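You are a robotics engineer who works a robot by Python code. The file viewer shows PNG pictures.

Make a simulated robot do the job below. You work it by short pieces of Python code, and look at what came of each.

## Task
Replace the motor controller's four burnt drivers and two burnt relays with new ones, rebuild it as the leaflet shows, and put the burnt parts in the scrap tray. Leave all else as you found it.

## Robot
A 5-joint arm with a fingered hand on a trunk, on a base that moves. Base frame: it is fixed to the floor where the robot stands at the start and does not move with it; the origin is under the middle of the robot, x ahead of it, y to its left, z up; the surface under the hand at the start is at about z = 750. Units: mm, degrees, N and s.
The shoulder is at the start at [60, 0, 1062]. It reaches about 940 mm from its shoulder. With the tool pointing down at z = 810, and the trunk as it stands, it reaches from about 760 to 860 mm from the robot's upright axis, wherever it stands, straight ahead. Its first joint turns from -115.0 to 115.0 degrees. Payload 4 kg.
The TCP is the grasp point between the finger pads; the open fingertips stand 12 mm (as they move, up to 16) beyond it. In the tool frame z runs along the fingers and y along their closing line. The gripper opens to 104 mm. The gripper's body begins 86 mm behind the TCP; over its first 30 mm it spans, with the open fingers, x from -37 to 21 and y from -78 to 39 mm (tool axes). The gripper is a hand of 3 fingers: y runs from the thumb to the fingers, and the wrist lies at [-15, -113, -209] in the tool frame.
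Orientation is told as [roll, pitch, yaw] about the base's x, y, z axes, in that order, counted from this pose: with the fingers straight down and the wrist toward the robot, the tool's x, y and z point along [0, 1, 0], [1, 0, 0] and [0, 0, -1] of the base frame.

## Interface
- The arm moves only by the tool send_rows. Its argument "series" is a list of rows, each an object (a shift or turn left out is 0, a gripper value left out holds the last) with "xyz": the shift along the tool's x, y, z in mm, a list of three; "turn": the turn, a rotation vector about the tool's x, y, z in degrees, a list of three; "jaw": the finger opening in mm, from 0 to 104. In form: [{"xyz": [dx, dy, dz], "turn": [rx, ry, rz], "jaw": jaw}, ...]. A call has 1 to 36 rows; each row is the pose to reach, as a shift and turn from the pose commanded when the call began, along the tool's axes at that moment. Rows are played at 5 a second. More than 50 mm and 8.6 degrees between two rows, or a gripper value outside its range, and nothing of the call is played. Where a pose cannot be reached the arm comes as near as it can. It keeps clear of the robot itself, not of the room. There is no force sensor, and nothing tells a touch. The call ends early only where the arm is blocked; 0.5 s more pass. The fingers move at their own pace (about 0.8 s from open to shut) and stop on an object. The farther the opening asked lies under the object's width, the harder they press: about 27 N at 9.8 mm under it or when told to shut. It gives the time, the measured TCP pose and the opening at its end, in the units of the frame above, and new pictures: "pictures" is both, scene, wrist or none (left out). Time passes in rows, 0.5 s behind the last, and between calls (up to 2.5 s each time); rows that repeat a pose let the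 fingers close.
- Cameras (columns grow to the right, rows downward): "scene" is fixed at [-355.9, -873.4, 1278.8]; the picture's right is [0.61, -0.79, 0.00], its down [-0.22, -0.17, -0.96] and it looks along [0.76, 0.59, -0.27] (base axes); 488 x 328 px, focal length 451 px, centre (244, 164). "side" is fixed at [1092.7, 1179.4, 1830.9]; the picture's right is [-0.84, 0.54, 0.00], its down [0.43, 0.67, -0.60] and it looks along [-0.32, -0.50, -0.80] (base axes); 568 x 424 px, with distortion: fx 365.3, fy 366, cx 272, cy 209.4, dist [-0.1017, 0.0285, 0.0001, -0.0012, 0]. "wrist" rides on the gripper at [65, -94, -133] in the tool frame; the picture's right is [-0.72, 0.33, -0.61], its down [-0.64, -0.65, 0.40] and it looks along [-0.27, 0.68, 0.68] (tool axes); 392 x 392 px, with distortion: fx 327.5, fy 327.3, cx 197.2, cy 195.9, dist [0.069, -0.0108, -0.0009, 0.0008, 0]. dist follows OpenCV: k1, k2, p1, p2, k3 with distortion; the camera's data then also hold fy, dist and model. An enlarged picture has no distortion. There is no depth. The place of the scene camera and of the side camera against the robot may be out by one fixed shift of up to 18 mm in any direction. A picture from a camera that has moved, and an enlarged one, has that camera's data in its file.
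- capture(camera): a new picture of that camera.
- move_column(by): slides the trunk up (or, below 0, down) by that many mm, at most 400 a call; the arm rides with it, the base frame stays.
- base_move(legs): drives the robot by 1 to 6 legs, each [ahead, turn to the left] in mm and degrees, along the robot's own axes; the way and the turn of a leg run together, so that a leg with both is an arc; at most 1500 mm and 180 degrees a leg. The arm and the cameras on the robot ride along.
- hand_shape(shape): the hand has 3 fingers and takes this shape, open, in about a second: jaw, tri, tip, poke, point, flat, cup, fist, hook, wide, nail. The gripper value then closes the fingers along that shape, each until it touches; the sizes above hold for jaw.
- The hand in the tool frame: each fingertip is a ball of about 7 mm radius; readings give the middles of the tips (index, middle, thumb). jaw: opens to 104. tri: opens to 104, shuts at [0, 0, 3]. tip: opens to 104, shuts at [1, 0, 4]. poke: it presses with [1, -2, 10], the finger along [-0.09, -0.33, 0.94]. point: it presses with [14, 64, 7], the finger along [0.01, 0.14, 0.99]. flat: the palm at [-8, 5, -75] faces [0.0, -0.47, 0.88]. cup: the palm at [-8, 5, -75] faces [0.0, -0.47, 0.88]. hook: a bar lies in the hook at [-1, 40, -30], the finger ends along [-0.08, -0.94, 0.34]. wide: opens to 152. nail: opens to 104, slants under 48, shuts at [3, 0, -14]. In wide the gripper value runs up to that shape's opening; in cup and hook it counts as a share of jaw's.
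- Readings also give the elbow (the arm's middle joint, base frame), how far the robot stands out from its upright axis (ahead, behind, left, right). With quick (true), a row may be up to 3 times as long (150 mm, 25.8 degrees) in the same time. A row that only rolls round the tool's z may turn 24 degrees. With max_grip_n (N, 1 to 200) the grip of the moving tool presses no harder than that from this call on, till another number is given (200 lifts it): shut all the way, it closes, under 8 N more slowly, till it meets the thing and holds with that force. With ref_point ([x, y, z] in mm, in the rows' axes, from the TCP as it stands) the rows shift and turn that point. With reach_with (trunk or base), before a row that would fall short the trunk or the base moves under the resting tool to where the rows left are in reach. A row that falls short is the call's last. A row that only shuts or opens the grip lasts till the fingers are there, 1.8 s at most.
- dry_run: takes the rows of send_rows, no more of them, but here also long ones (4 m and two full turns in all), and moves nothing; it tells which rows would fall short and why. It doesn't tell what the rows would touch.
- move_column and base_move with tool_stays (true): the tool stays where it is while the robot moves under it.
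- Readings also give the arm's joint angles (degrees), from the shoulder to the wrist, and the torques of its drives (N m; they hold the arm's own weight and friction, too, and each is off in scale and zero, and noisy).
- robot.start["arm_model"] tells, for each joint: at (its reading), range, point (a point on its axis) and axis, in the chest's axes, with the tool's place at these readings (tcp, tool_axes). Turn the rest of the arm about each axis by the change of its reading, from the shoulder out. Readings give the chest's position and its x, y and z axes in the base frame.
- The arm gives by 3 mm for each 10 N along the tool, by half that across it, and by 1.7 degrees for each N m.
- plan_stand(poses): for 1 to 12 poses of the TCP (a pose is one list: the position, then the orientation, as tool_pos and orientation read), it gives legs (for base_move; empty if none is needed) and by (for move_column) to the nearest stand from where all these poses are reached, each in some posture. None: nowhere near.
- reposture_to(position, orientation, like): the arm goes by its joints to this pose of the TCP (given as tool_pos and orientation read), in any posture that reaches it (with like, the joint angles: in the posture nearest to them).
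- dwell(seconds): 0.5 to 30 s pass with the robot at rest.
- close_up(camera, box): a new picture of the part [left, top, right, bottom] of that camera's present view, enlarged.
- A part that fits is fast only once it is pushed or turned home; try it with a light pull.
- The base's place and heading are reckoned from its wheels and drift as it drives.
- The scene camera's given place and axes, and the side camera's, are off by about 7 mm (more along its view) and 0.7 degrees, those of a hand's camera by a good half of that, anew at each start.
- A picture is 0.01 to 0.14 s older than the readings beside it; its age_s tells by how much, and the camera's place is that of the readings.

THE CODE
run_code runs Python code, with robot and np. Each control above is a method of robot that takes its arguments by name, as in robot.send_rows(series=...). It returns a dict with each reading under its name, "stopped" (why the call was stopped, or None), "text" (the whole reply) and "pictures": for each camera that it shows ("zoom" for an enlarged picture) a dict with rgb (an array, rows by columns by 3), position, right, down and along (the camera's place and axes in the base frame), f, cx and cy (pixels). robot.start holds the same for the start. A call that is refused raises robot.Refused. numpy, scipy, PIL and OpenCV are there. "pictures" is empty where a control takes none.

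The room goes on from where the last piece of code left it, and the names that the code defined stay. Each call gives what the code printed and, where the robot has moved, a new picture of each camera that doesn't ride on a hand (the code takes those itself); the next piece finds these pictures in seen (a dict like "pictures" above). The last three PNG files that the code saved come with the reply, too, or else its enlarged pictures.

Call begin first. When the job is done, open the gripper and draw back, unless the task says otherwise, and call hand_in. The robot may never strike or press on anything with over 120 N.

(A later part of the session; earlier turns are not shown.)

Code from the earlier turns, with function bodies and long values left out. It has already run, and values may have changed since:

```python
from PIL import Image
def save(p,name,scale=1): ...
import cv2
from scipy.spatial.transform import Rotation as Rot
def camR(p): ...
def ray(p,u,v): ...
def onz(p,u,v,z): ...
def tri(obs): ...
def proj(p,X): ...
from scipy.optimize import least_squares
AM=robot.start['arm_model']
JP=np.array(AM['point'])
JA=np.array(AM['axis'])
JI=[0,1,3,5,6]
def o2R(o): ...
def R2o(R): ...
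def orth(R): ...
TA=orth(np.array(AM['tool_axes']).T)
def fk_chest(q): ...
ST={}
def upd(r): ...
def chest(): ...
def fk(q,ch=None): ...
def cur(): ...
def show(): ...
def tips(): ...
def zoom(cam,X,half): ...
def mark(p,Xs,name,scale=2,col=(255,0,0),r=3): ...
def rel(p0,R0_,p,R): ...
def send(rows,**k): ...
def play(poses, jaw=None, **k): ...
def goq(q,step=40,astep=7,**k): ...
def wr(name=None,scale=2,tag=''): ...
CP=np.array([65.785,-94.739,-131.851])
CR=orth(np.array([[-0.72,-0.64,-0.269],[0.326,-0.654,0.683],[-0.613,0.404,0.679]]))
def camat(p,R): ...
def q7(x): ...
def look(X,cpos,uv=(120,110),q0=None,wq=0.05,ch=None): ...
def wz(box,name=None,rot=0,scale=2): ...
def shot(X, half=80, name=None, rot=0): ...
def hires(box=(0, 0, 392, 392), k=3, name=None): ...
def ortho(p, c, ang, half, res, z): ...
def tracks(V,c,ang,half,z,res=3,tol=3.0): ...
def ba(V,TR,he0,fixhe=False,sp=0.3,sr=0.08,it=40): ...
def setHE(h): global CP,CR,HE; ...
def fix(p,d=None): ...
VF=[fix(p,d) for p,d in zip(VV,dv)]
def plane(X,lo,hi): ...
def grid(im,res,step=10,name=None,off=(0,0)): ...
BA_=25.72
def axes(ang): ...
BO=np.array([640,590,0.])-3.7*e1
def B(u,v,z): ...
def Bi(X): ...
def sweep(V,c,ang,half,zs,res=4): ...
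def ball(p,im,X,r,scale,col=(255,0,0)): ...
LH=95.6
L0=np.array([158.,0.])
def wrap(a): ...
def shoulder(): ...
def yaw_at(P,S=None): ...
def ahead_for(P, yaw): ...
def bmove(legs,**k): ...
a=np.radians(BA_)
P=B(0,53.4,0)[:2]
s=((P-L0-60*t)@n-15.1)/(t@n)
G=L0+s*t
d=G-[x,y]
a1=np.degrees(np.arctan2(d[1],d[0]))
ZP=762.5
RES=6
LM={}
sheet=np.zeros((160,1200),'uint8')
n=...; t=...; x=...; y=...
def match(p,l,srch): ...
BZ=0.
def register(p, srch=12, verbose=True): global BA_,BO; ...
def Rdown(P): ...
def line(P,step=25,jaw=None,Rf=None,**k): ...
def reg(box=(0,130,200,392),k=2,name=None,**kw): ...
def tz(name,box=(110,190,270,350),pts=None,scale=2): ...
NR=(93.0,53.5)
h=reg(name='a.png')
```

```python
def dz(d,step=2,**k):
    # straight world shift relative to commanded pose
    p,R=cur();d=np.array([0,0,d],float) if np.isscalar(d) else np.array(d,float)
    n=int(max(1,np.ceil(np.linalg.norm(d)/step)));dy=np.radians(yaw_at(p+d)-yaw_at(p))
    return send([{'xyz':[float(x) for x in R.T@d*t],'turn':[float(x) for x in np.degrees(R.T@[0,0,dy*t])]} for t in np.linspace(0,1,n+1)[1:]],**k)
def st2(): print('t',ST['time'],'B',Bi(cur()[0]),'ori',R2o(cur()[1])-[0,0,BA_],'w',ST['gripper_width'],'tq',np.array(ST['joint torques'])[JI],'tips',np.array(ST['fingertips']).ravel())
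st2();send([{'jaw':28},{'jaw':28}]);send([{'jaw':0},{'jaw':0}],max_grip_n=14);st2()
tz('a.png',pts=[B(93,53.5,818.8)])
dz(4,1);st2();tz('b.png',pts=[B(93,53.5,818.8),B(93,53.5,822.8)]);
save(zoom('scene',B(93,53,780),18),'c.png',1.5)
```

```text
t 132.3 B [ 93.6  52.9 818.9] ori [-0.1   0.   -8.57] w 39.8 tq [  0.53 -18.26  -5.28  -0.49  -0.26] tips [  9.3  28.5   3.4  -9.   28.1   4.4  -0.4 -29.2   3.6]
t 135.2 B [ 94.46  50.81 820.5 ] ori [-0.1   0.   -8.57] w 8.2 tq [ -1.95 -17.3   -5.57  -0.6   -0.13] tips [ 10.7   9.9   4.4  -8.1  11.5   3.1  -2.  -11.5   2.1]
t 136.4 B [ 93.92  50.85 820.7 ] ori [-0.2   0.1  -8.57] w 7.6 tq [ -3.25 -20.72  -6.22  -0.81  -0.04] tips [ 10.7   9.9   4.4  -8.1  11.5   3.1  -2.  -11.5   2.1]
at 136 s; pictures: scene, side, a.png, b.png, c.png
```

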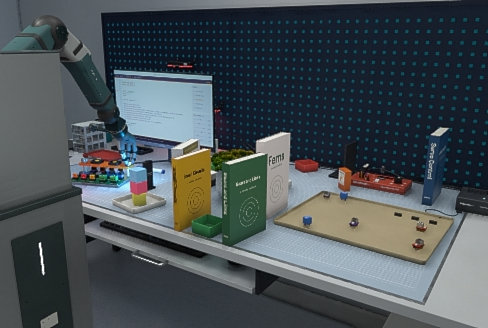

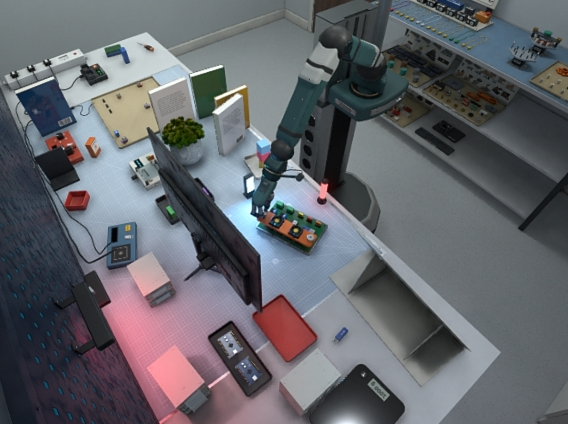

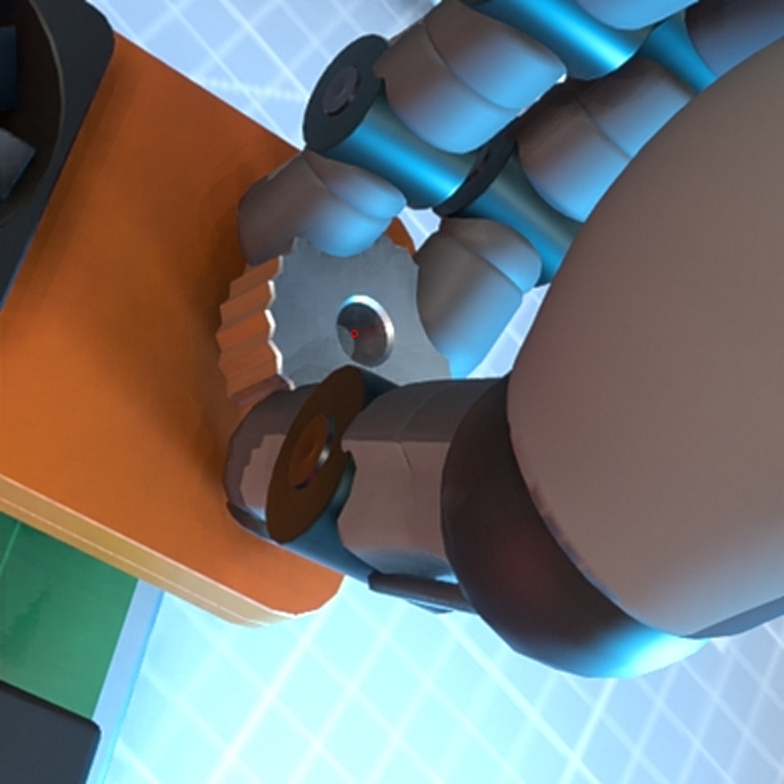

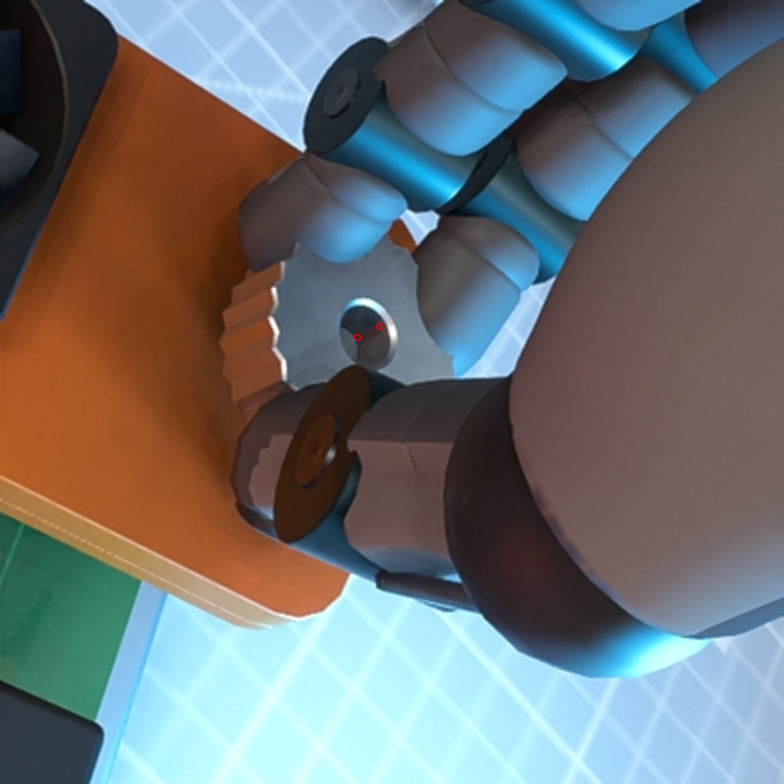

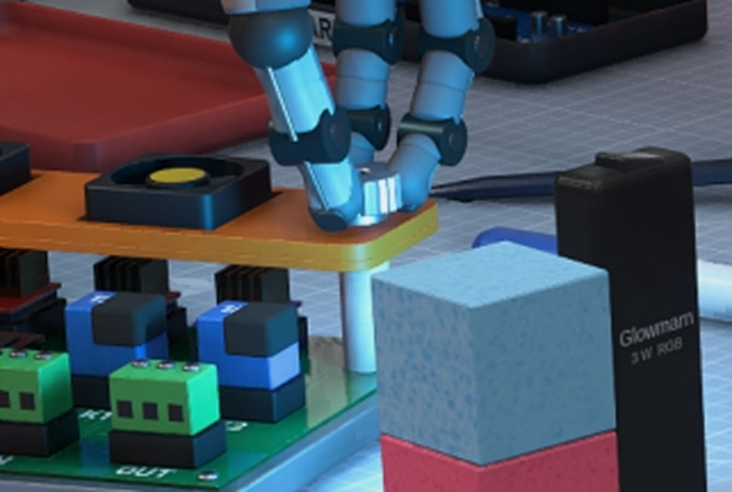

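```python
def tipview(name,box=(130,205,240,315),pts=None):
    z=fix(wz(box));im=mark(z,pts,name,2)
    p,R=cur()
    for t in np.array(ST['fingertips']): ball(z,im,p+R@t,7,2)
    Image.fromarray(im).save(name);return z
tipview('a.png')
save(zoom('side',B(93,53,795),18),'b.png',1.5)
r=robot.close_up(camera='scene',box=[115,153,145,173]);save(r['pictures']['zoom'],'c.png',2)
upd(robot.dwell(seconds=1));st2()
```

```text
t 137.4 B [ 93.92  50.85 820.7 ] ori [-0.2   0.1  -8.57] w 7.6 tq [ -3.33 -20.21  -6.34  -0.83  -0.06] tips [ 10.7   9.9   4.4  -8.1  11.5   3.1  -2.  -11.5   2.1]
at 137 s; pictures: scene, side, a.png, b.png, c.png
```

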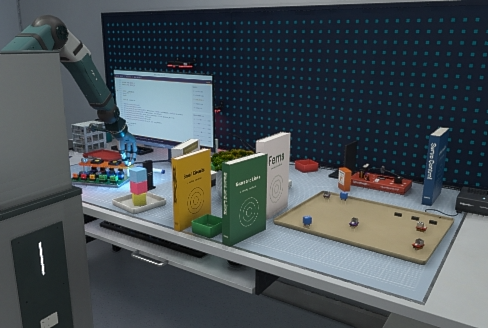

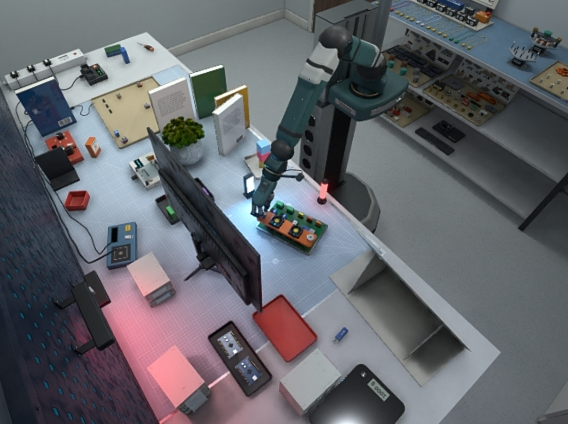

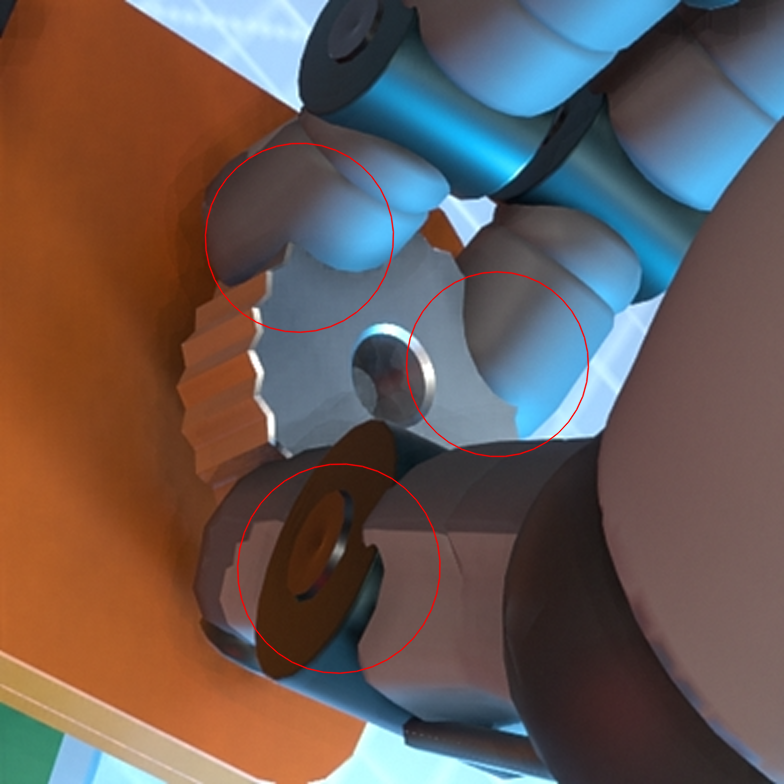

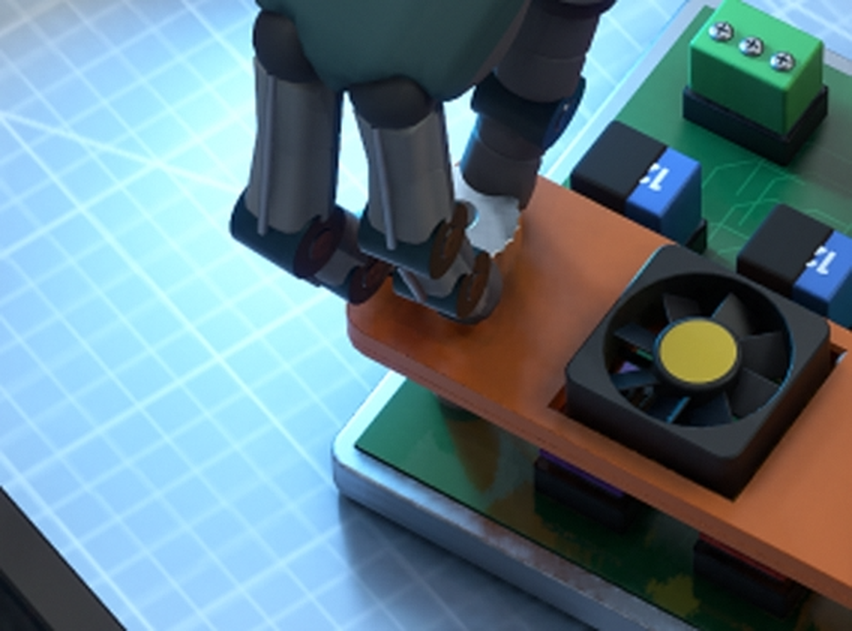

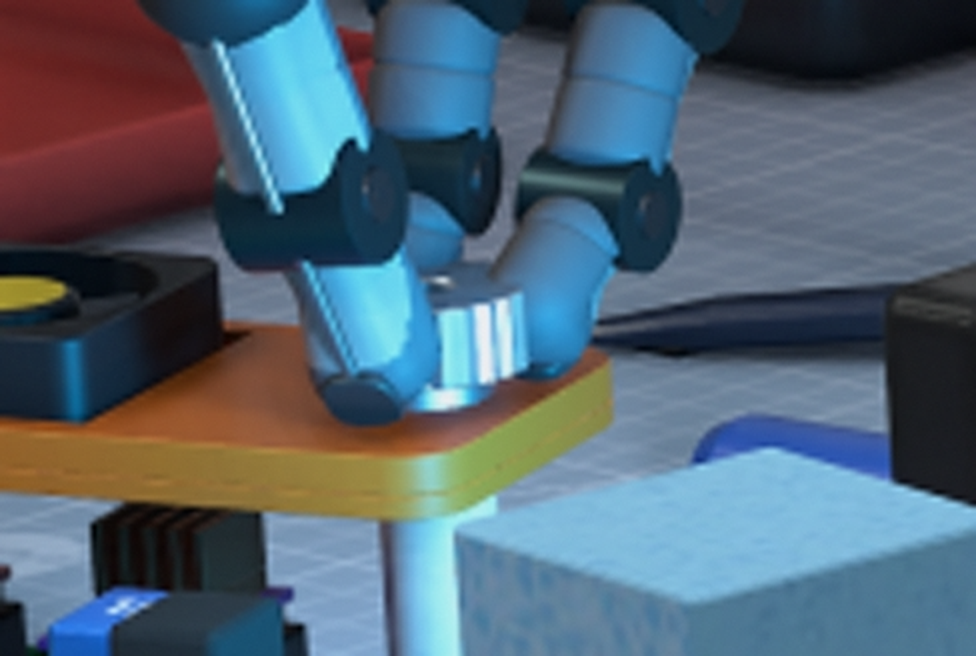

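```python
dz(-4,2);st2()
send([{'jaw':30},{'jaw':30}]);st2()
for j in (24,21,18,15,12):
    send([{'jaw':j},{'jaw':j}],max_grip_n=200);st2()
    if j==18: tipview('a.png')
tipview('b.png');
```

```text
t 138.0 B [ 93.12  51.02 820.4 ] ori [-0.2   0.   -8.57] w 7.6 tq [ -2.83 -17.81  -4.89  -0.66  -0.15] tips [ 10.7   9.9   4.4  -9.   11.7   3.4  -2.7 -11.7   3.1]
t 139.2 B [ 92.61  53.39 819.6 ] ori [-0.1   0.   -8.57] w 30.8 tq [  0.63 -17.46  -4.6   -0.33  -0.3 ] tips [  8.6  22.4   3.9  -8.7  21.8   4.4   0.3 -23.7   2.8]
t 140.3 B [ 92.12  52.62 820.1 ] ori [-0.1   0.   -8.57] w 22.0 tq [  0.78 -17.04  -4.97  -0.44  -0.3 ] tips [  8.7  16.5   3.6  -8.9  18.2   3.8   1.  -15.7   1.7]
t 140.9 B [ 92.25  52.89 820.3 ] ori [-0.1   0.1  -8.57] w 21.7 tq [  0.23 -17.06  -4.39  -0.24  -0.31] tips [  8.7  17.9   3.4  -8.9  18.2   3.8   0.1 -18.6   2.9]
t 142.2 B [ 92.94  51.56 820.4 ] ori [-0.1   0.1  -8.57] w 16.5 tq [  1.74 -17.62  -5.17  -0.45  -0.36] tips [  9.2  13.4   4.5  -9.   14.5   2.8   1.3 -13.6   1.4]
t 142.9 B [ 93.07  52.05 820.5 ] ori [-0.1   0.1  -8.57] w 15.1 tq [  0.68 -17.13  -5.24  -0.58  -0.33] tips [  8.2  12.8   3.5  -8.5  13.9   3.9   1.1 -14.1   3. ]
t 143.6 B [ 92.84  52.05 820.6 ] ori [-0.1   0.1  -8.57] w 14.6 tq [  1.19 -16.84  -4.62  -0.46  -0.35] tips [  8.2  12.8   3.5  -9.   14.8   3.4   1.1 -14.1   3. ]
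at 144 s; pictures: scene, side, a.png, b.png
```

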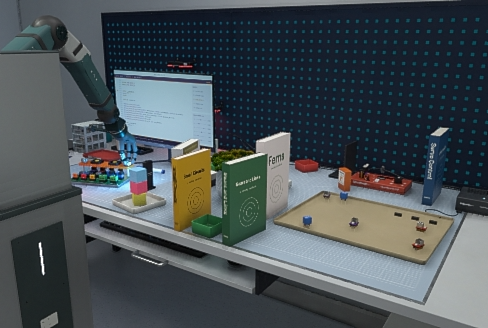

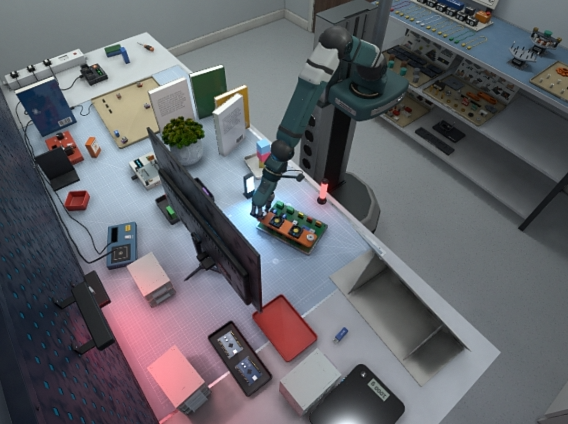

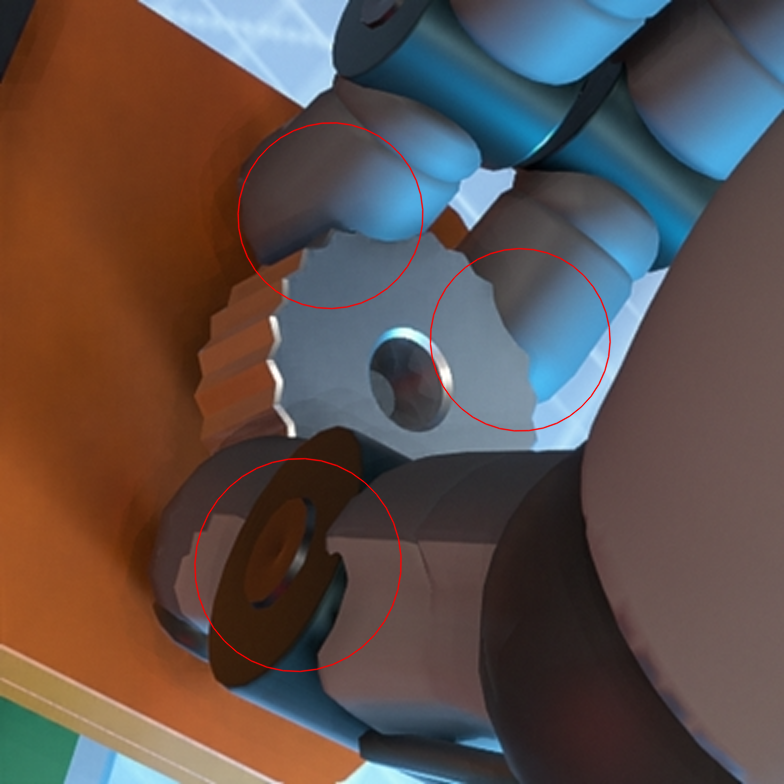

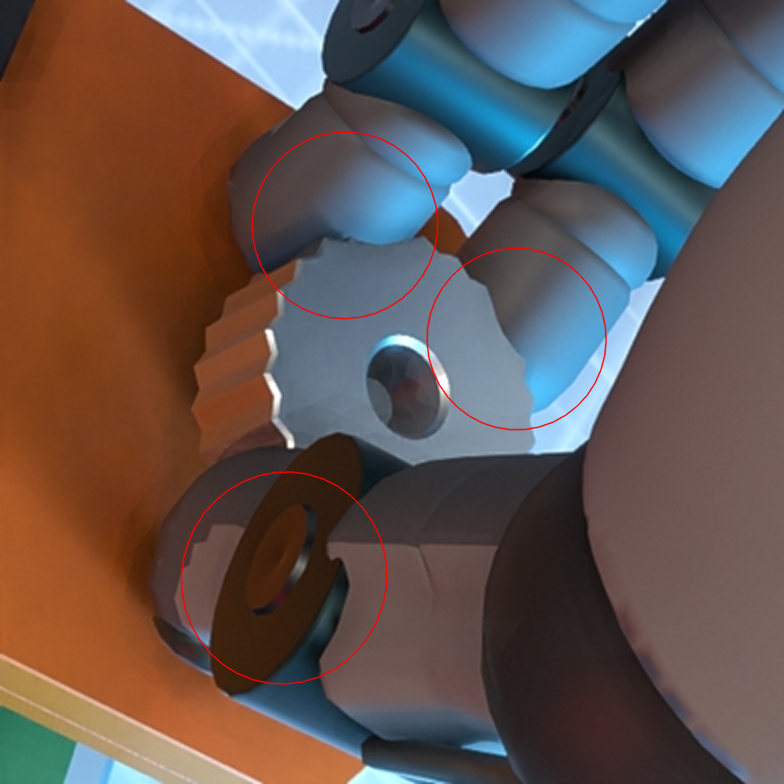

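```python
send([{'jaw':0},{'jaw':0}],max_grip_n=12);st2()
z0=cur()[0][2]
for k in range(4):
    dz(2,1);st2()
    if cur()[0][2]-z0>4:break
tipview('a.png')
r=robot.close_up(camera='scene',box=[100,150,160,190]);save(r['pictures']['zoom'],'c.png',2)
```

```text
t 144.5 B [ 92.53  51.87 819.9 ] ori [-0.1   0.   -8.47] w 14.1 tq [  1.71 -16.84  -5.42  -0.6   -0.28] tips [  8.2  11.1   3.5  -8.3  13.    3.3   1.3 -12.8   2.1]
t 145.2 B [ 92.67  51.46 820.1 ] ori [-0.1   0.1  -8.57] w 13.2 tq [  2.67 -21.25  -7.17  -1.13  -0.3 ] tips [  8.2  11.1   3.5  -8.3  13.    3.3   0.8 -11.4   2.3]
t 145.9 B [ 92.26  52.   820.3 ] ori [-0.1   0.2  -8.57] w 13.5 tq [  2.58 -22.61  -8.7   -1.38  -0.23] tips [  8.2  11.1   3.5  -8.3  13.    3.3   0.8 -11.4   2.3]
t 146.7 B [ 92.49  51.33 822.  ] ori [-0.1   0.2  -8.67] w 13.1 tq [  1.55 -24.97  -9.82  -1.64  -0.2 ] tips [  8.2  11.1   3.5  -8.3  13.    3.3   0.8 -11.4   2.3]
t 147.2 B [ 92.58  51.28 822.4 ] ori [-0.1   0.3  -8.57] w 13.0 tq [  2.05 -26.39 -10.38  -1.96  -0.18] tips [  8.2  11.1   3.5  -8.3  13.    3.3   0.8 -11.4   2.3]
at 147 s; pictures: scene, side, a.png, c.png
```

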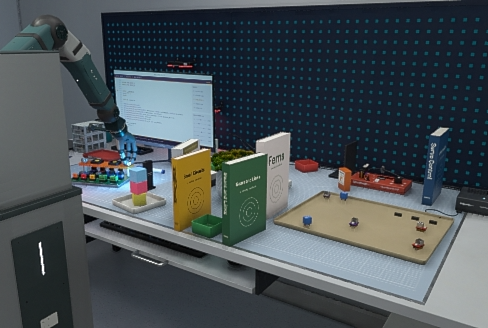

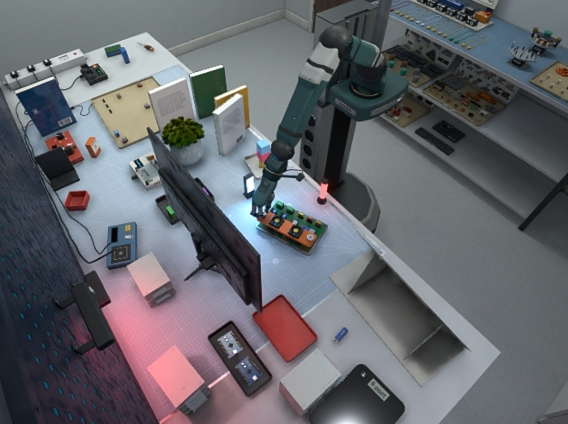

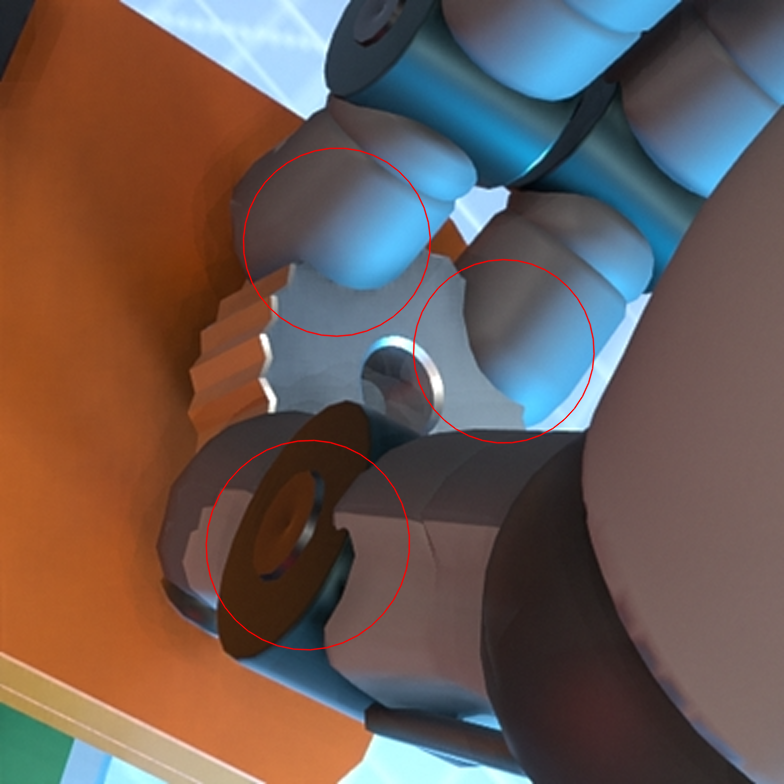

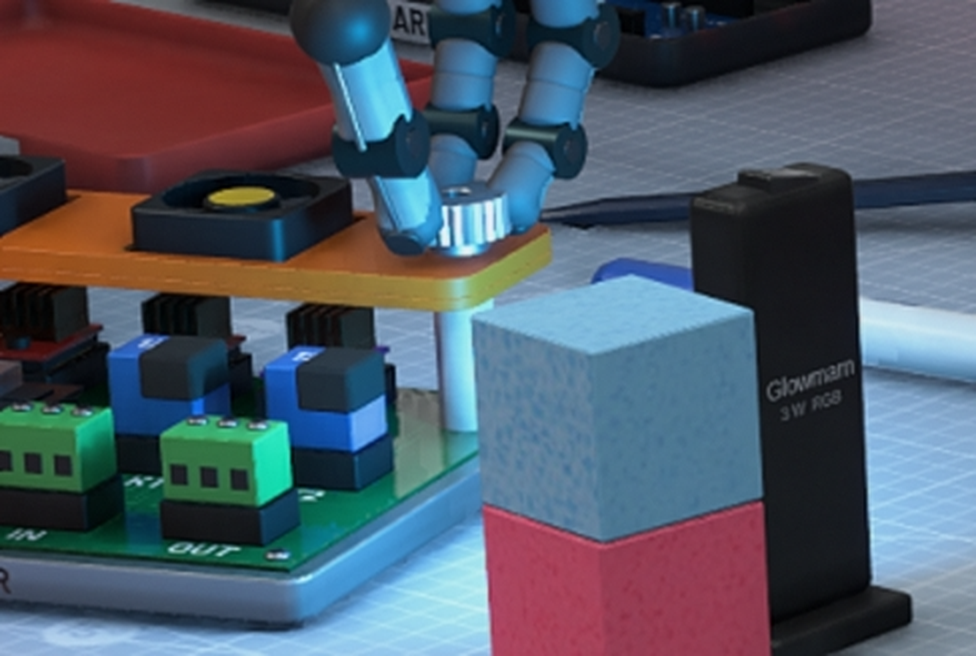

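```python
from scipy.optimize import brentq
dz(-8,2);send([{'jaw':40},{'jaw':40}],max_grip_n=200);st2()
AX=TA.T@JA[6];AX/=np.linalg.norm(AX);WP=TA.T@(JP[5]-AM['tcp'])
def feas(G,yaw,g=(0,0,0),pitch=0,S=None):
    # tool pose with tool point g at G, closing line at this yaw (pitched by pitch), leaning about that line as the arm needs
    S=shoulder() if S is None else S;G=np.array(G,float);g=np.array(g,float)
    def mk(ph): R=o2R([0,pitch,yaw])@Rot.from_euler('y',ph,degrees=True).as_matrix();return G-R@g,R
    def c(ph):
        p,R=mk(ph);w=p+R@WP-S;a=R@AX;return (w[0]*a[1]-w[1]*a[0])/np.hypot(w[0],w[1])
    ph=brentq(c,-70,70);return (*mk(ph),ph)
def ik(p,R,q0=None):
    x0=np.array(q0 if q0 is not None else ST['joint angles'],float)[JI]
    def f(x):
        a,b=fk(q7(x));return np.r_[a-p,300*Rot.from_matrix(R.T@b).as_rotvec()]
    s=least_squares(f,x0);return q7(s.x),np.abs(s.fun).max()
G=B(*NR,814.5);y0=yaw_at(G)
for d in(-45,-30,-20,-10,0,10,20,30,45):
    p,R,ph=feas(G,y0+d,(0,0,4));print(d,round(ph,1),ik(p,R),Bi(p+R@CP),Bi(p+R@WP))
dz(25,8);upd(robot.hand_shape(shape='tip'));send([{'jaw':40},{'jaw':40}]);st2()
```

```text
t 149.7 B [ 94.23  52.15 819.9 ] ori [-0.1   0.   -8.57] w 41.0 tq [  0.52 -18.75  -5.33  -0.54  -0.25] tips [  9.6  27.3   4.4  -8.3  27.2   4.    0.2 -27.9   3.3]
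-45 44.1 (array([ 81.66,  51.86,   0.  , 109.24,   0.  , -36.14,  58.19]), np.float64(0.00603379415308667)) [ 48.61 -38.64 955.98] [  96.09 -142.1   956.99]
-30 23.9 (array([ 81.16,  48.84,   0.  , 102.17,   0.  , -14.11,  36.33]), np.float64(0.0014084919208178037)) [ 33.39 -14.54 963.82] [ 100.37  -97.66 1003.36]
-20 14.8 (array([80.66, 48.85,  0.  , 98.57,  0.  , -6.88, 23.72]), np.float64(0.003906282936973375)) [ 25.52 -12.6  961.31] [  99.31  -79.22 1016.78]
-10 7.1 (array([80.06, 49.09,  0.  , 96.15,  0.  , -2.83, 11.71]), np.float64(0.005563055281954885)) [ 19.63 -17.11 956.3 ] [  96.    -67.25 1024.22]
0 -0.0 (array([79.4 , 49.25,  0.  , 94.94,  0.  , -1.21, -0.  ]), np.float64(0.006262211502352708)) [ 16.   -26.19 949.4 ] [  90.92  -60.94 1027.74]
10 -7.1 (array([ 78.68,  49.2 ,   0.  ,  95.  ,   0.  ,  -1.79, -11.65]), np.float64(0.005959683484229615)) [ 14.88 -38.73 940.47] [  84.46  -60.19 1027.98]
20 -14.6 (array([ 77.93,  48.93,   0.  ,  96.4 ,   0.  ,  -4.74, -23.45]), np.float64(0.004654557764598763)) [ 16.53 -54.02 928.83] [  76.91  -65.45 1024.65]
30 -23.4 (array([ 77.15,  48.6 ,   0.  ,  99.28,   0.  , -10.73, -35.67]), np.float64(0.0024052798920911633)) [ 21.24 -71.58 912.91] [  68.52  -77.88 1016.27]
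45 -41.9 (array([ 75.96,  49.52,   0.  , 106.52,   0.  , -29.59, -56.17]), np.float64(0.0038355475857204174)) [  35.54 -100.99  872.03] [  54.6  -115.62  983.3 ]
t 153.7 B [ 91.9   52.17 844.1 ] ori [-0.1   0.   -8.47] w 37.7 tq [  0.45 -18.4   -5.63  -0.53  -0.25] tips [  1.5  25.6   4.3  -9.2  -3.9 -47.1   1.2 -27.7   3.3]
at 154 s; pictures: scene, side
```

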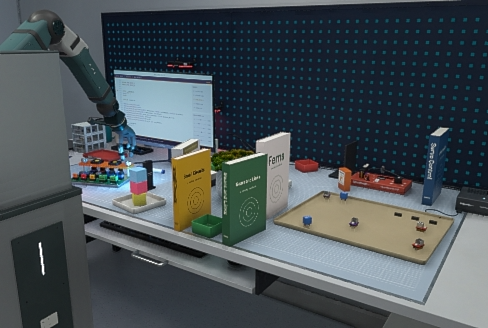

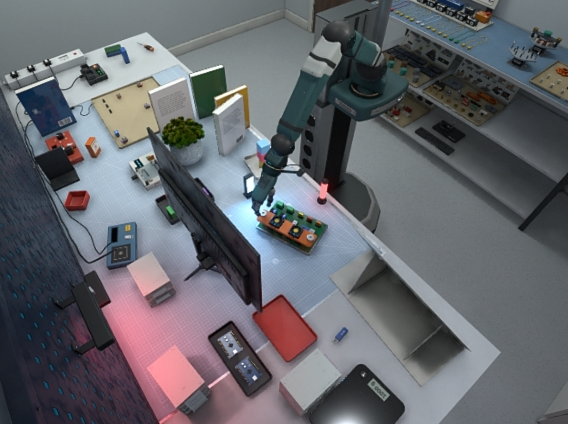

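```python
def path(p1,R1,step=10,astep=5,p0=None,R0_=None):
    if p0 is None:p0,R0_=cur()
    rv=Rot.from_matrix(R0_.T@R1).as_rotvec();n=int(max(1,np.ceil(max(np.linalg.norm(p1-p0)/step,np.degrees(np.linalg.norm(rv))/astep))))
    return [(p0+(p1-p0)*t,R0_@Rot.from_rotvec(rv*t).as_matrix()) for t in np.linspace(0,1,n+1)[1:]]
def swing(G,a0,a1,g=(0,0,4),astep=4,G1=None,**k):
    n=int(max(1,np.ceil(abs(a1-a0)/astep)));G=np.array(G);G1=G if G1 is None else np.array(G1)
    return play([feas(G+(G1-G)*t,a0+(a1-a0)*t,g)[:2] for t in np.linspace(0,1,n+1)[1:]],**k)
def nutview(uv,z=818.8,half=22,res=10):
    zz=fix(shot(B(*uv,z-3),55));return ortho(zz,B(*uv,0),BA_,(half,half),res,z)[0],zz
G=B(*NR,815.0);gp=(0.3,0,3.7)
swing(G+[0,0,22],y0,y0-10,gp)
play(path(*feas(G,y0-10,gp)[:2],step=8));st2()
tl=[nutview(NR)[0]]
send([{'jaw':28},{'jaw':28}]);send([{'jaw':0},{'jaw':0}],max_grip_n=10);st2();tl.append(nutview(NR)[0])
for a in (-10,-5,0,5):
    p0,R_=feas(G,y0+a,gp)[:2]
    send([rel(p0,R_,*feas(G,y0+a+d,gp)[:2]) for d in (2.5,5)]);st2();tl.append(nutview(NR)[0])
Image.fromarray(np.vstack([np.hstack(tl[:3]),np.hstack(tl[3:])])).save('a.png')
```

```text
t 155.7 B [ 94.    52.81 819.  ] ori [  7.1   -0.1  -18.67] w 37.9 tq [ -0.09 -17.71  -5.13  -0.47  -0.22] tips [  0.6  27.3   3.6  -9.2  -3.9 -47.1  -0.1 -27.7   3.2]
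t 157.6 B [ 93.55  53.26 820.3 ] ori [  7.2   -0.2  -18.67] w 9.4 tq [ -1.43 -13.95  -1.87   0.45  -0.37] tips [  1.1  12.5   5.7  -8.7  -3.1 -46.2   0.2 -16.9   2.2]
t 158.5 B [ 93.95  52.95 820.3 ] ori [  3.7   -0.2  -13.97] w 8.9 tq [ -2.19 -13.95  -2.17   0.54  -0.34] tips [  2.2  11.4   5.4  -7.7  -2.4 -55.    0.1 -14.3   3.5]
t 159.2 B [ 92.25  53.79 820.9 ] ori [ 0.1  -0.3  -8.87] w 9.0 tq [ -1.02 -15.33  -2.65   0.26  -0.18] tips [  2.2  13.6   4.8  -7.8  -1.2 -58.3  -1.9 -14.3   3.2]
t 160.3 B [ 92.52  53.65 821.3 ] ori [-3.3   0.   -3.97] w 9.1 tq [ -0.3  -14.58  -1.93   0.44  -0.32] tips [  2.2  13.6   4.8  -7.8  -1.2 -58.3  -1.9 -14.3   3.2]
t 161.2 B [ 91.8   54.01 821.1 ] ori [-7.    0.    1.23] w 8.6 tq [ -1.15 -14.24  -2.38   0.21  -0.24] tips [  0.   12.4   5.4  -7.8  -1.2 -58.3  -1.1 -15.2   2.6]
at 162 s; pictures: scene, side, a.png
```

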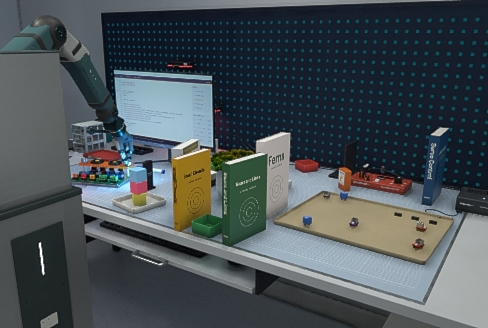

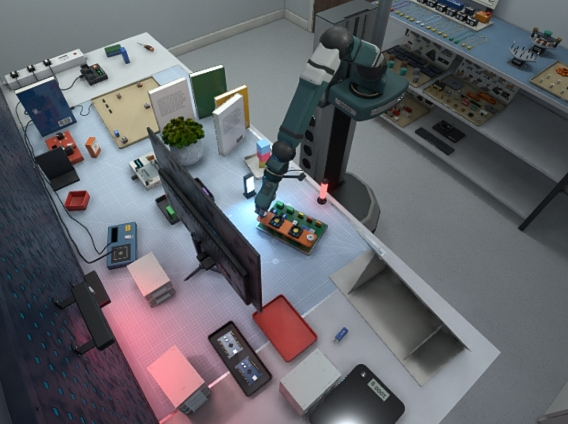

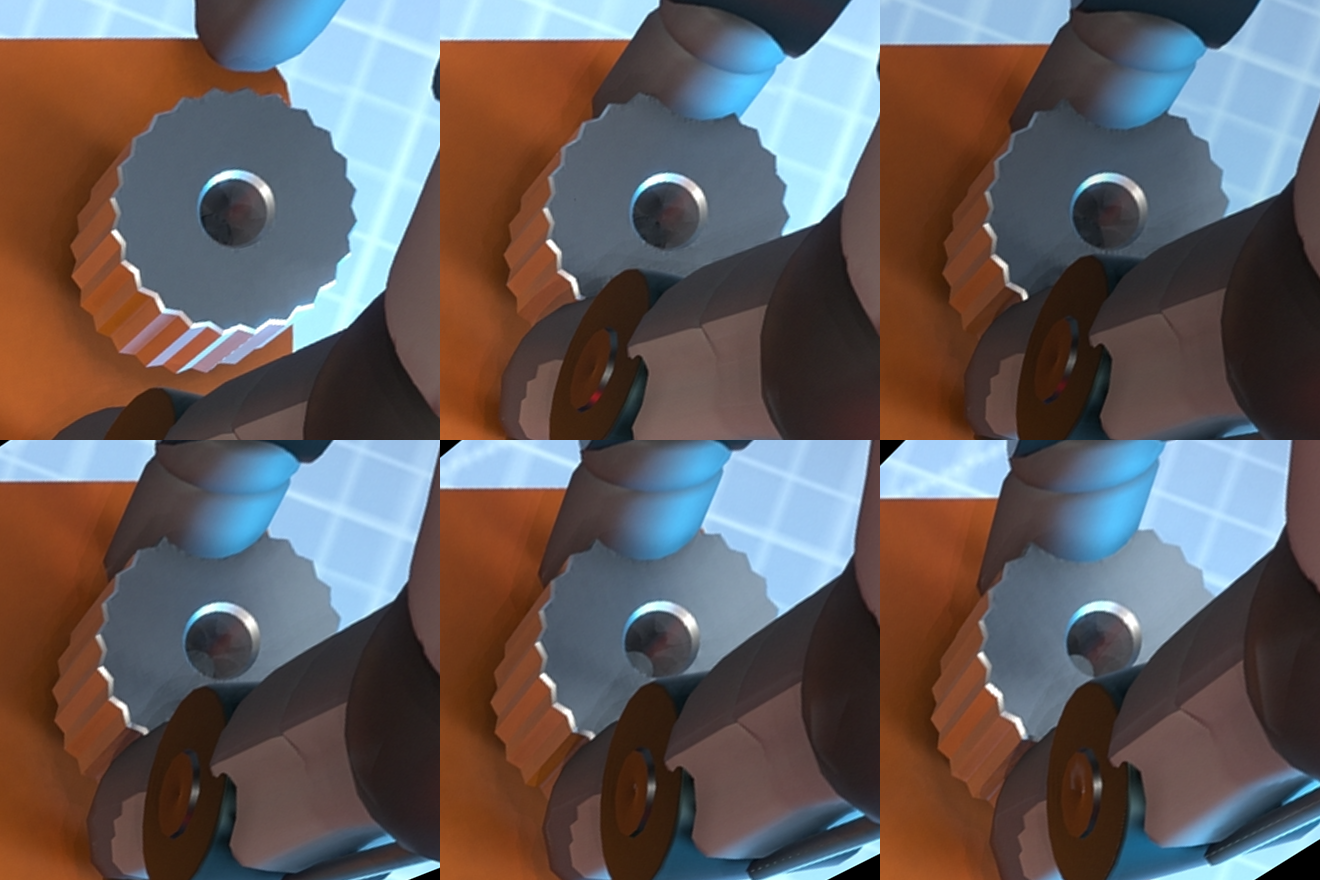

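```python
cs=[(236,209),(228,212),(229,211),(222,200),(221,200),(223,200)]
rows=[]
for im,c in zip(tl,cs):
    a=np.radians(np.arange(0,360,.3));r=np.arange(100,128,.5)
    X=(c[0]+np.outer(r,np.cos(a))).astype('f4');Y=(c[1]-np.outer(r,np.sin(a))).astype('f4')
    rows.append(cv2.remap(im,X,Y,cv2.INTER_LINEAR));rows.append(np.zeros((4,len(a),3),'uint8'))
im=np.vstack(rows)
for k in range(0,1200,50):im[::3,k]=(255,255,0)
Image.fromarray(im).save('a.png')
```

```text
at 162 s; pictures: a.png
```

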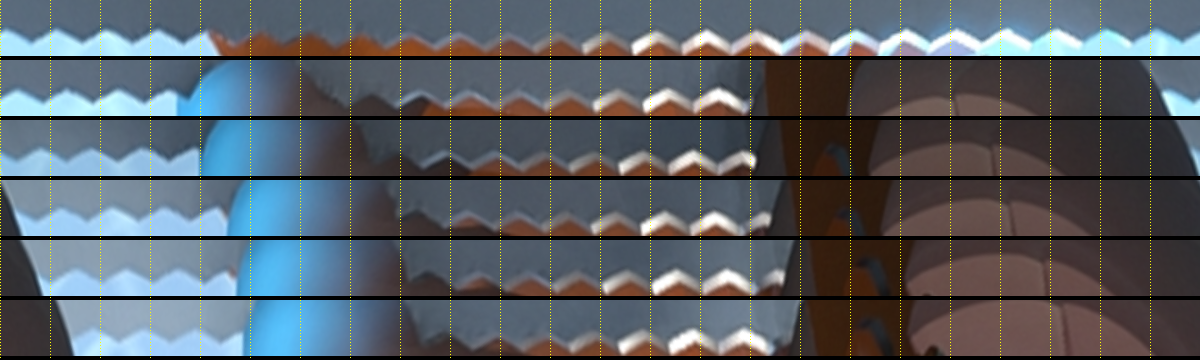

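```python
def relswing(G,a0,a1,g,astep=5,G1=None,pre=None,**k):
    # relative to the commanded pose, taken to be feas(G,a0)
    p0,R_=feas(G,a0,g)[:2];n=int(max(1,np.ceil(abs(a1-a0)/astep)));G=np.array(G);G1=G if G1 is None else np.array(G1)
    return send([rel(p0,R_,*feas(G+(G1-G)*t,a0+(a1-a0)*t,g)[:2]) for t in np.linspace(0,1,n+1)[1:]],**k)
def pulltest(d=4):
    z0=cur()[0][2];t0=ST['joint torques'][1];dz(d,1.5);z1=cur()[0][2];t1=ST['joint torques'][1]
    print('  pull: rose %.1f of %g, dtorque %.1f'%(z1-z0,d,t1-t0));return z1-z0,t1-t0
relswing(G,y0+10,y0+26,gp);st2();tot=42
tl=[]
for k in range(3):
    send([{'jaw':36},{'jaw':36}],max_grip_n=200)
    swing(G,y0+26,y0-26,gp,5);play([feas(G,y0-26,gp)[:2]]);st2();tl.append(nutview(NR)[0])
    send([{'jaw':0},{'jaw':0}],max_grip_n=8)
    relswing(G,y0-26,y0,gp);st2();tot+=26
    r_,t_=pulltest(5);tl.append(nutview(NR)[0])
    if r_>3.5 and t_>-4:print('free?');break
    dz(-5,2.5);relswing(G,y0,y0+26,gp);tot+=26
print(tot)
while len(tl)<6:tl.append(tl[0]*0)
Image.fromarray(np.vstack([np.hstack(tl[0::2]),np.hstack(tl[1::2])])).save('a.png')
```

```text
t 162.8 B [ 92.52  53.43 819.9 ] ori [-19.9   -0.2   17.53] w 8.3 tq [  1.78 -13.43  -2.18   0.54  -0.22] tips [  0.   12.4   5.4  -7.8  -1.2 -58.3   0.  -15.5   3.1]
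t 167.9 B [ 93.2   51.65 819.  ] ori [ 20.1    0.3  -34.67] w 36.7 tq [ -2.3  -12.31  -2.34   0.06  -0.41] tips [  0.   26.2   3.5  -8.6  -4.  -46.9  -0.3 -27.2   2.9]
t 171.4 B [ 94.22  53.93 818.6 ] ori [ 0.    0.4  -8.77] w 20.4 tq [ -0.86 -13.5   -3.78  -0.33  -0.29] tips [  1.1  15.2   2.8  -9.1  -2.7 -49.   -0.1 -14.7   2.5]
  pull: rose 0.6 of 5, dtorque -5.2
t 181.0 B [ 95.76  49.83 819.6 ] ori [ 19.9    0.1  -34.67] w 38.2 tq [ -0.56 -14.12  -3.07  -0.02  -0.45] tips [  0.4  25.5   4.2  -9.1  -4.2 -47.1   0.6 -26.2   2.9]
t 188.8 B [ 96.65  51.63 817.1 ] ori [-0.1  -0.5  -8.77] w 37.8 tq [ -1.18 -15.88  -3.9   -0.13  -0.26] tips [  0.4  25.5   4.2  -9.1  -4.2 -47.1   0.6 -26.2   2.9]
  pull: rose 4.0 of 5, dtorque -2.6
free?
120
at 191 s; pictures: scene, side, a.png
```

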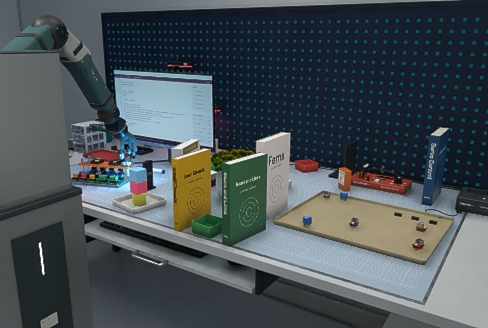

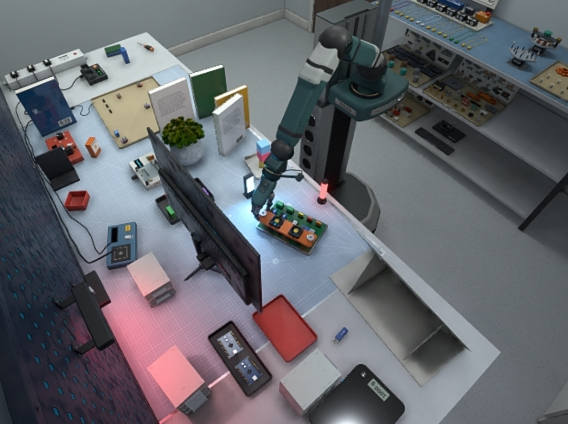

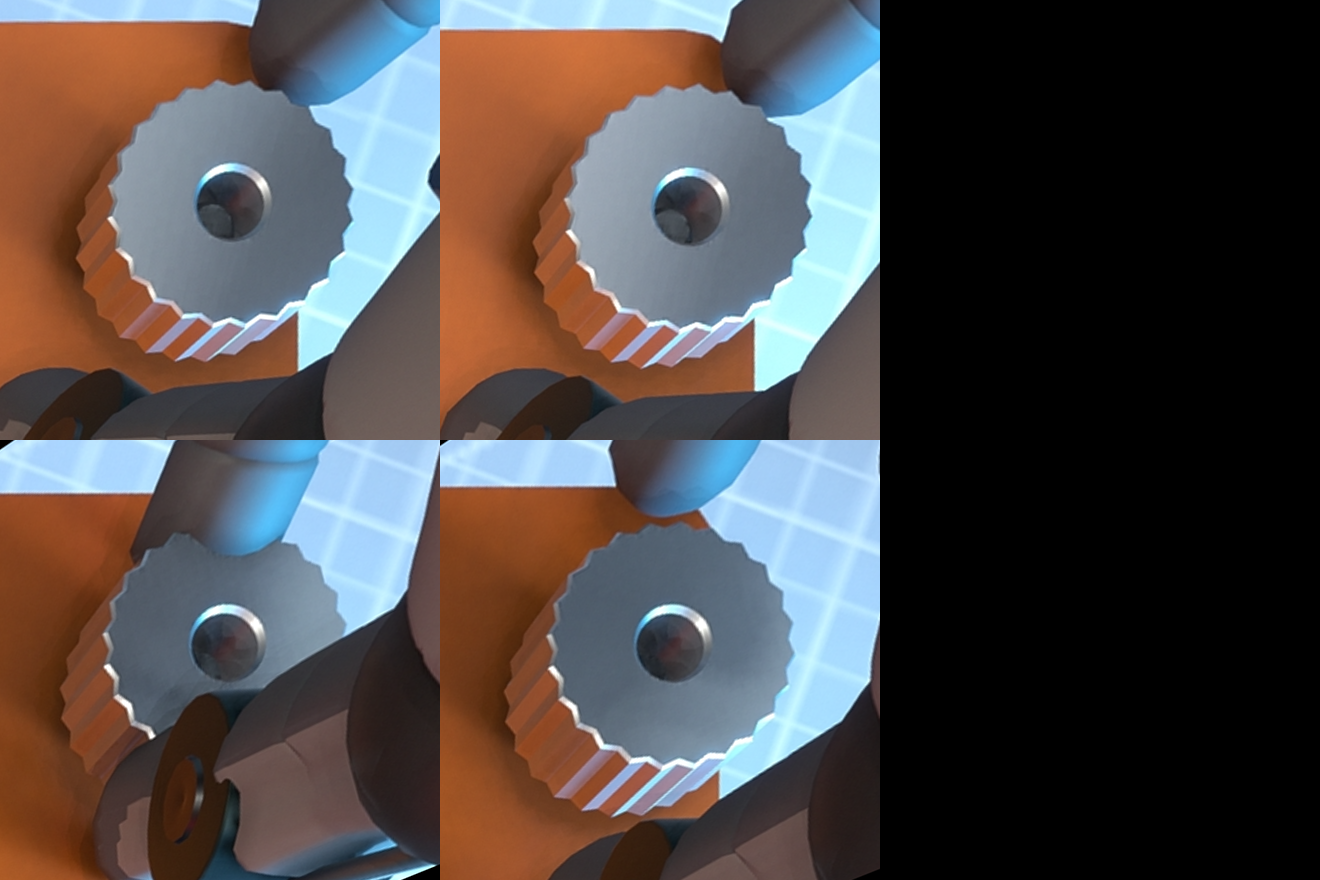

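```python
CMD=[None,None]
def sync(w=1.0):
    p,R=cur()
    if w>=1 or CMD[0] is None: CMD[:]=[p,R]
    else: CMD[:]=[CMD[0]+w*(p-CMD[0]),CMD[1]@Rot.from_rotvec(w*Rot.from_matrix(CMD[1].T@R).as_rotvec()).as_matrix()]
def mv(poses,jaw=None,**k):
    for i in range(0,len(poses),36):
        ch=poses[i:i+36];rows=[rel(*CMD,p,R) for p,R in ch]
        if jaw is not None:
            for x in rows:x['jaw']=jaw
        r=send(rows,**k)
        if r['stopped']: sync();raise RuntimeError('stopped '+str(r['stopped']))
        CMD[:]=[np.array(ch[-1][0]),np.array(ch[-1][1])]
    return r
def sw(G0,a0,G1,a1,g,astep=5,step=8,**k):
    G0=np.array(G0);G1=np.array(G1);n=int(max(1,np.ceil(max(abs(a1-a0)/astep,np.linalg.norm(G1-G0)/step))))
    return mv([feas(G0+(G1-G0)*t,a0+(a1-a0)*t,g)[:2] for t in np.linspace(0,1,n+1)[1:]],**k)
def err(): return Bi(cur()[0])-Bi(CMD[0])
def grip(j,f=200,n=2):
    return send([{'jaw':float(j)}]*n,max_grip_n=f)
grip(36);dz(8,4);sync();gp=(0.3,0,5.0)
G=B(93.2,53.8,823);mv(path(*feas(G,y0,gp)[:2]));print(err(),ST['joint torques'][1])
for z in (820,818,817,816,815,814):
    mv([feas(B(93.2,53.8,z),y0,gp)[:2]]);print(z,err(),np.array(ST['joint torques'])[[1,3,5]])
mv([feas(B(93.2,53.8,819),y0,gp)[:2]]);print(err())
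```

```text
[-0.13  0.71  0.8 ] -19.13
820 [-1.6   0.43 -0.1 ] [-18.59  -5.57  -0.59]
818 [-0.84  0.17  0.7 ] [-18.68  -5.19  -0.6 ]
817 [0.23 0.31 1.2 ] [-18.88  -5.22  -0.58]
816 [-0.57  0.03  0.3 ] [-18.56  -5.63  -0.59]
815 [ 0.06  0.17 -0.5 ] [-18.56  -5.69  -0.57]
814 [-0.26  0.66 -0.  ] [-18.63  -5.6   -0.57]
[0.14 0.58 0.9 ]
at 198 s; pictures: scene, side
```

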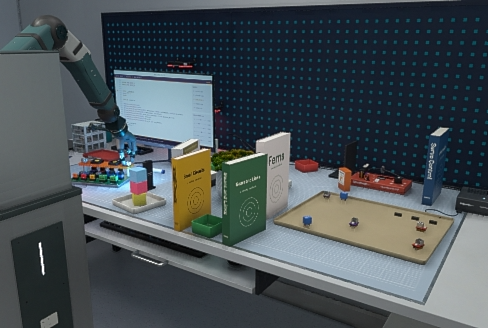

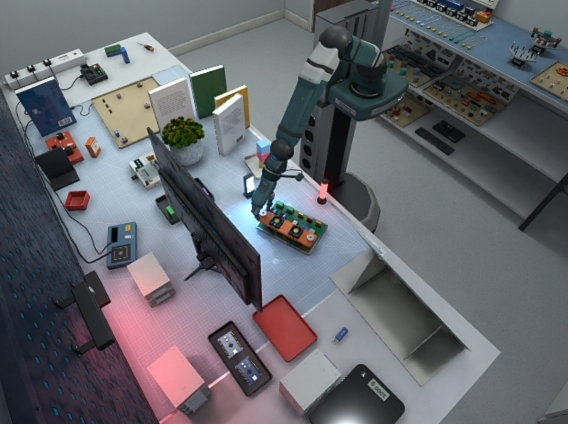

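```python
def pull(G,a,g,d=5):
    z0=cur()[0][2];t0=ST['joint torques'][1];sw(G,a,np.array(G)+[0,0,d],a,g,step=1.7);z1=cur()[0][2];t1=ST['joint torques'][1]
    print('  pull: rose %.1f of %g, err %.1f torque %.1f -> %.1f w %.1f'%(z1-z0,d,err()[2],t0,t1,ST['gripper_width']));return err()[2],t1
G=B(93.2,53.6,816);tot=94;tl=[]
sw(B(93.2,53.8,819),y0,G,y0-26,gp)
for k in range(3):
    print('open',err(),ST['joint torques'][1]);tl.append(nutview(NR)[0])
    grip(0,9);sw(G,y0-26,G,y0,gp);tot+=26;print('mid',err(),ST['gripper_width'])
    e_,t_=pull(G,y0,gp);tl.append(nutview(NR)[0])
    if e_>-1.2 and t_>-20.5:print('free?');break
    sw(G+[0,0,5],y0,G,y0,gp,step=2.5);sw(G,y0,G,y0+26,gp);tot+=26
    grip(36);sw(G,y0+26,G,y0-26,gp)
print(tot)
while len(tl)<6:tl.append(tl[0]*0)
Image.fromarray(np.vstack([np.hstack(tl[0::2]),np.hstack(tl[1::2])])).save('a.png')
```

```text
open [0.2  0.17 0.3 ] -18.78
mid [1.17 0.6  0.1 ] 19.6
  pull: rose 2.2 of 5, err -2.7 torque -18.7 -> -22.7 w 20.3
open [-1.06  0.79 -0.3 ] -18.31
mid [0.01 0.06 0.9 ] 21.0
  pull: rose 2.2 of 5, err -1.9 torque -18.5 -> -21.8 w 19.3
open [-0.16  0.12  0.6 ] -18.31
mid [1.44 0.92 0.2 ] 19.8
  pull: rose 1.9 of 5, err -2.9 torque -18.5 -> -22.5 w 19.4
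250
at 233 s; pictures: scene, side, a.png
```

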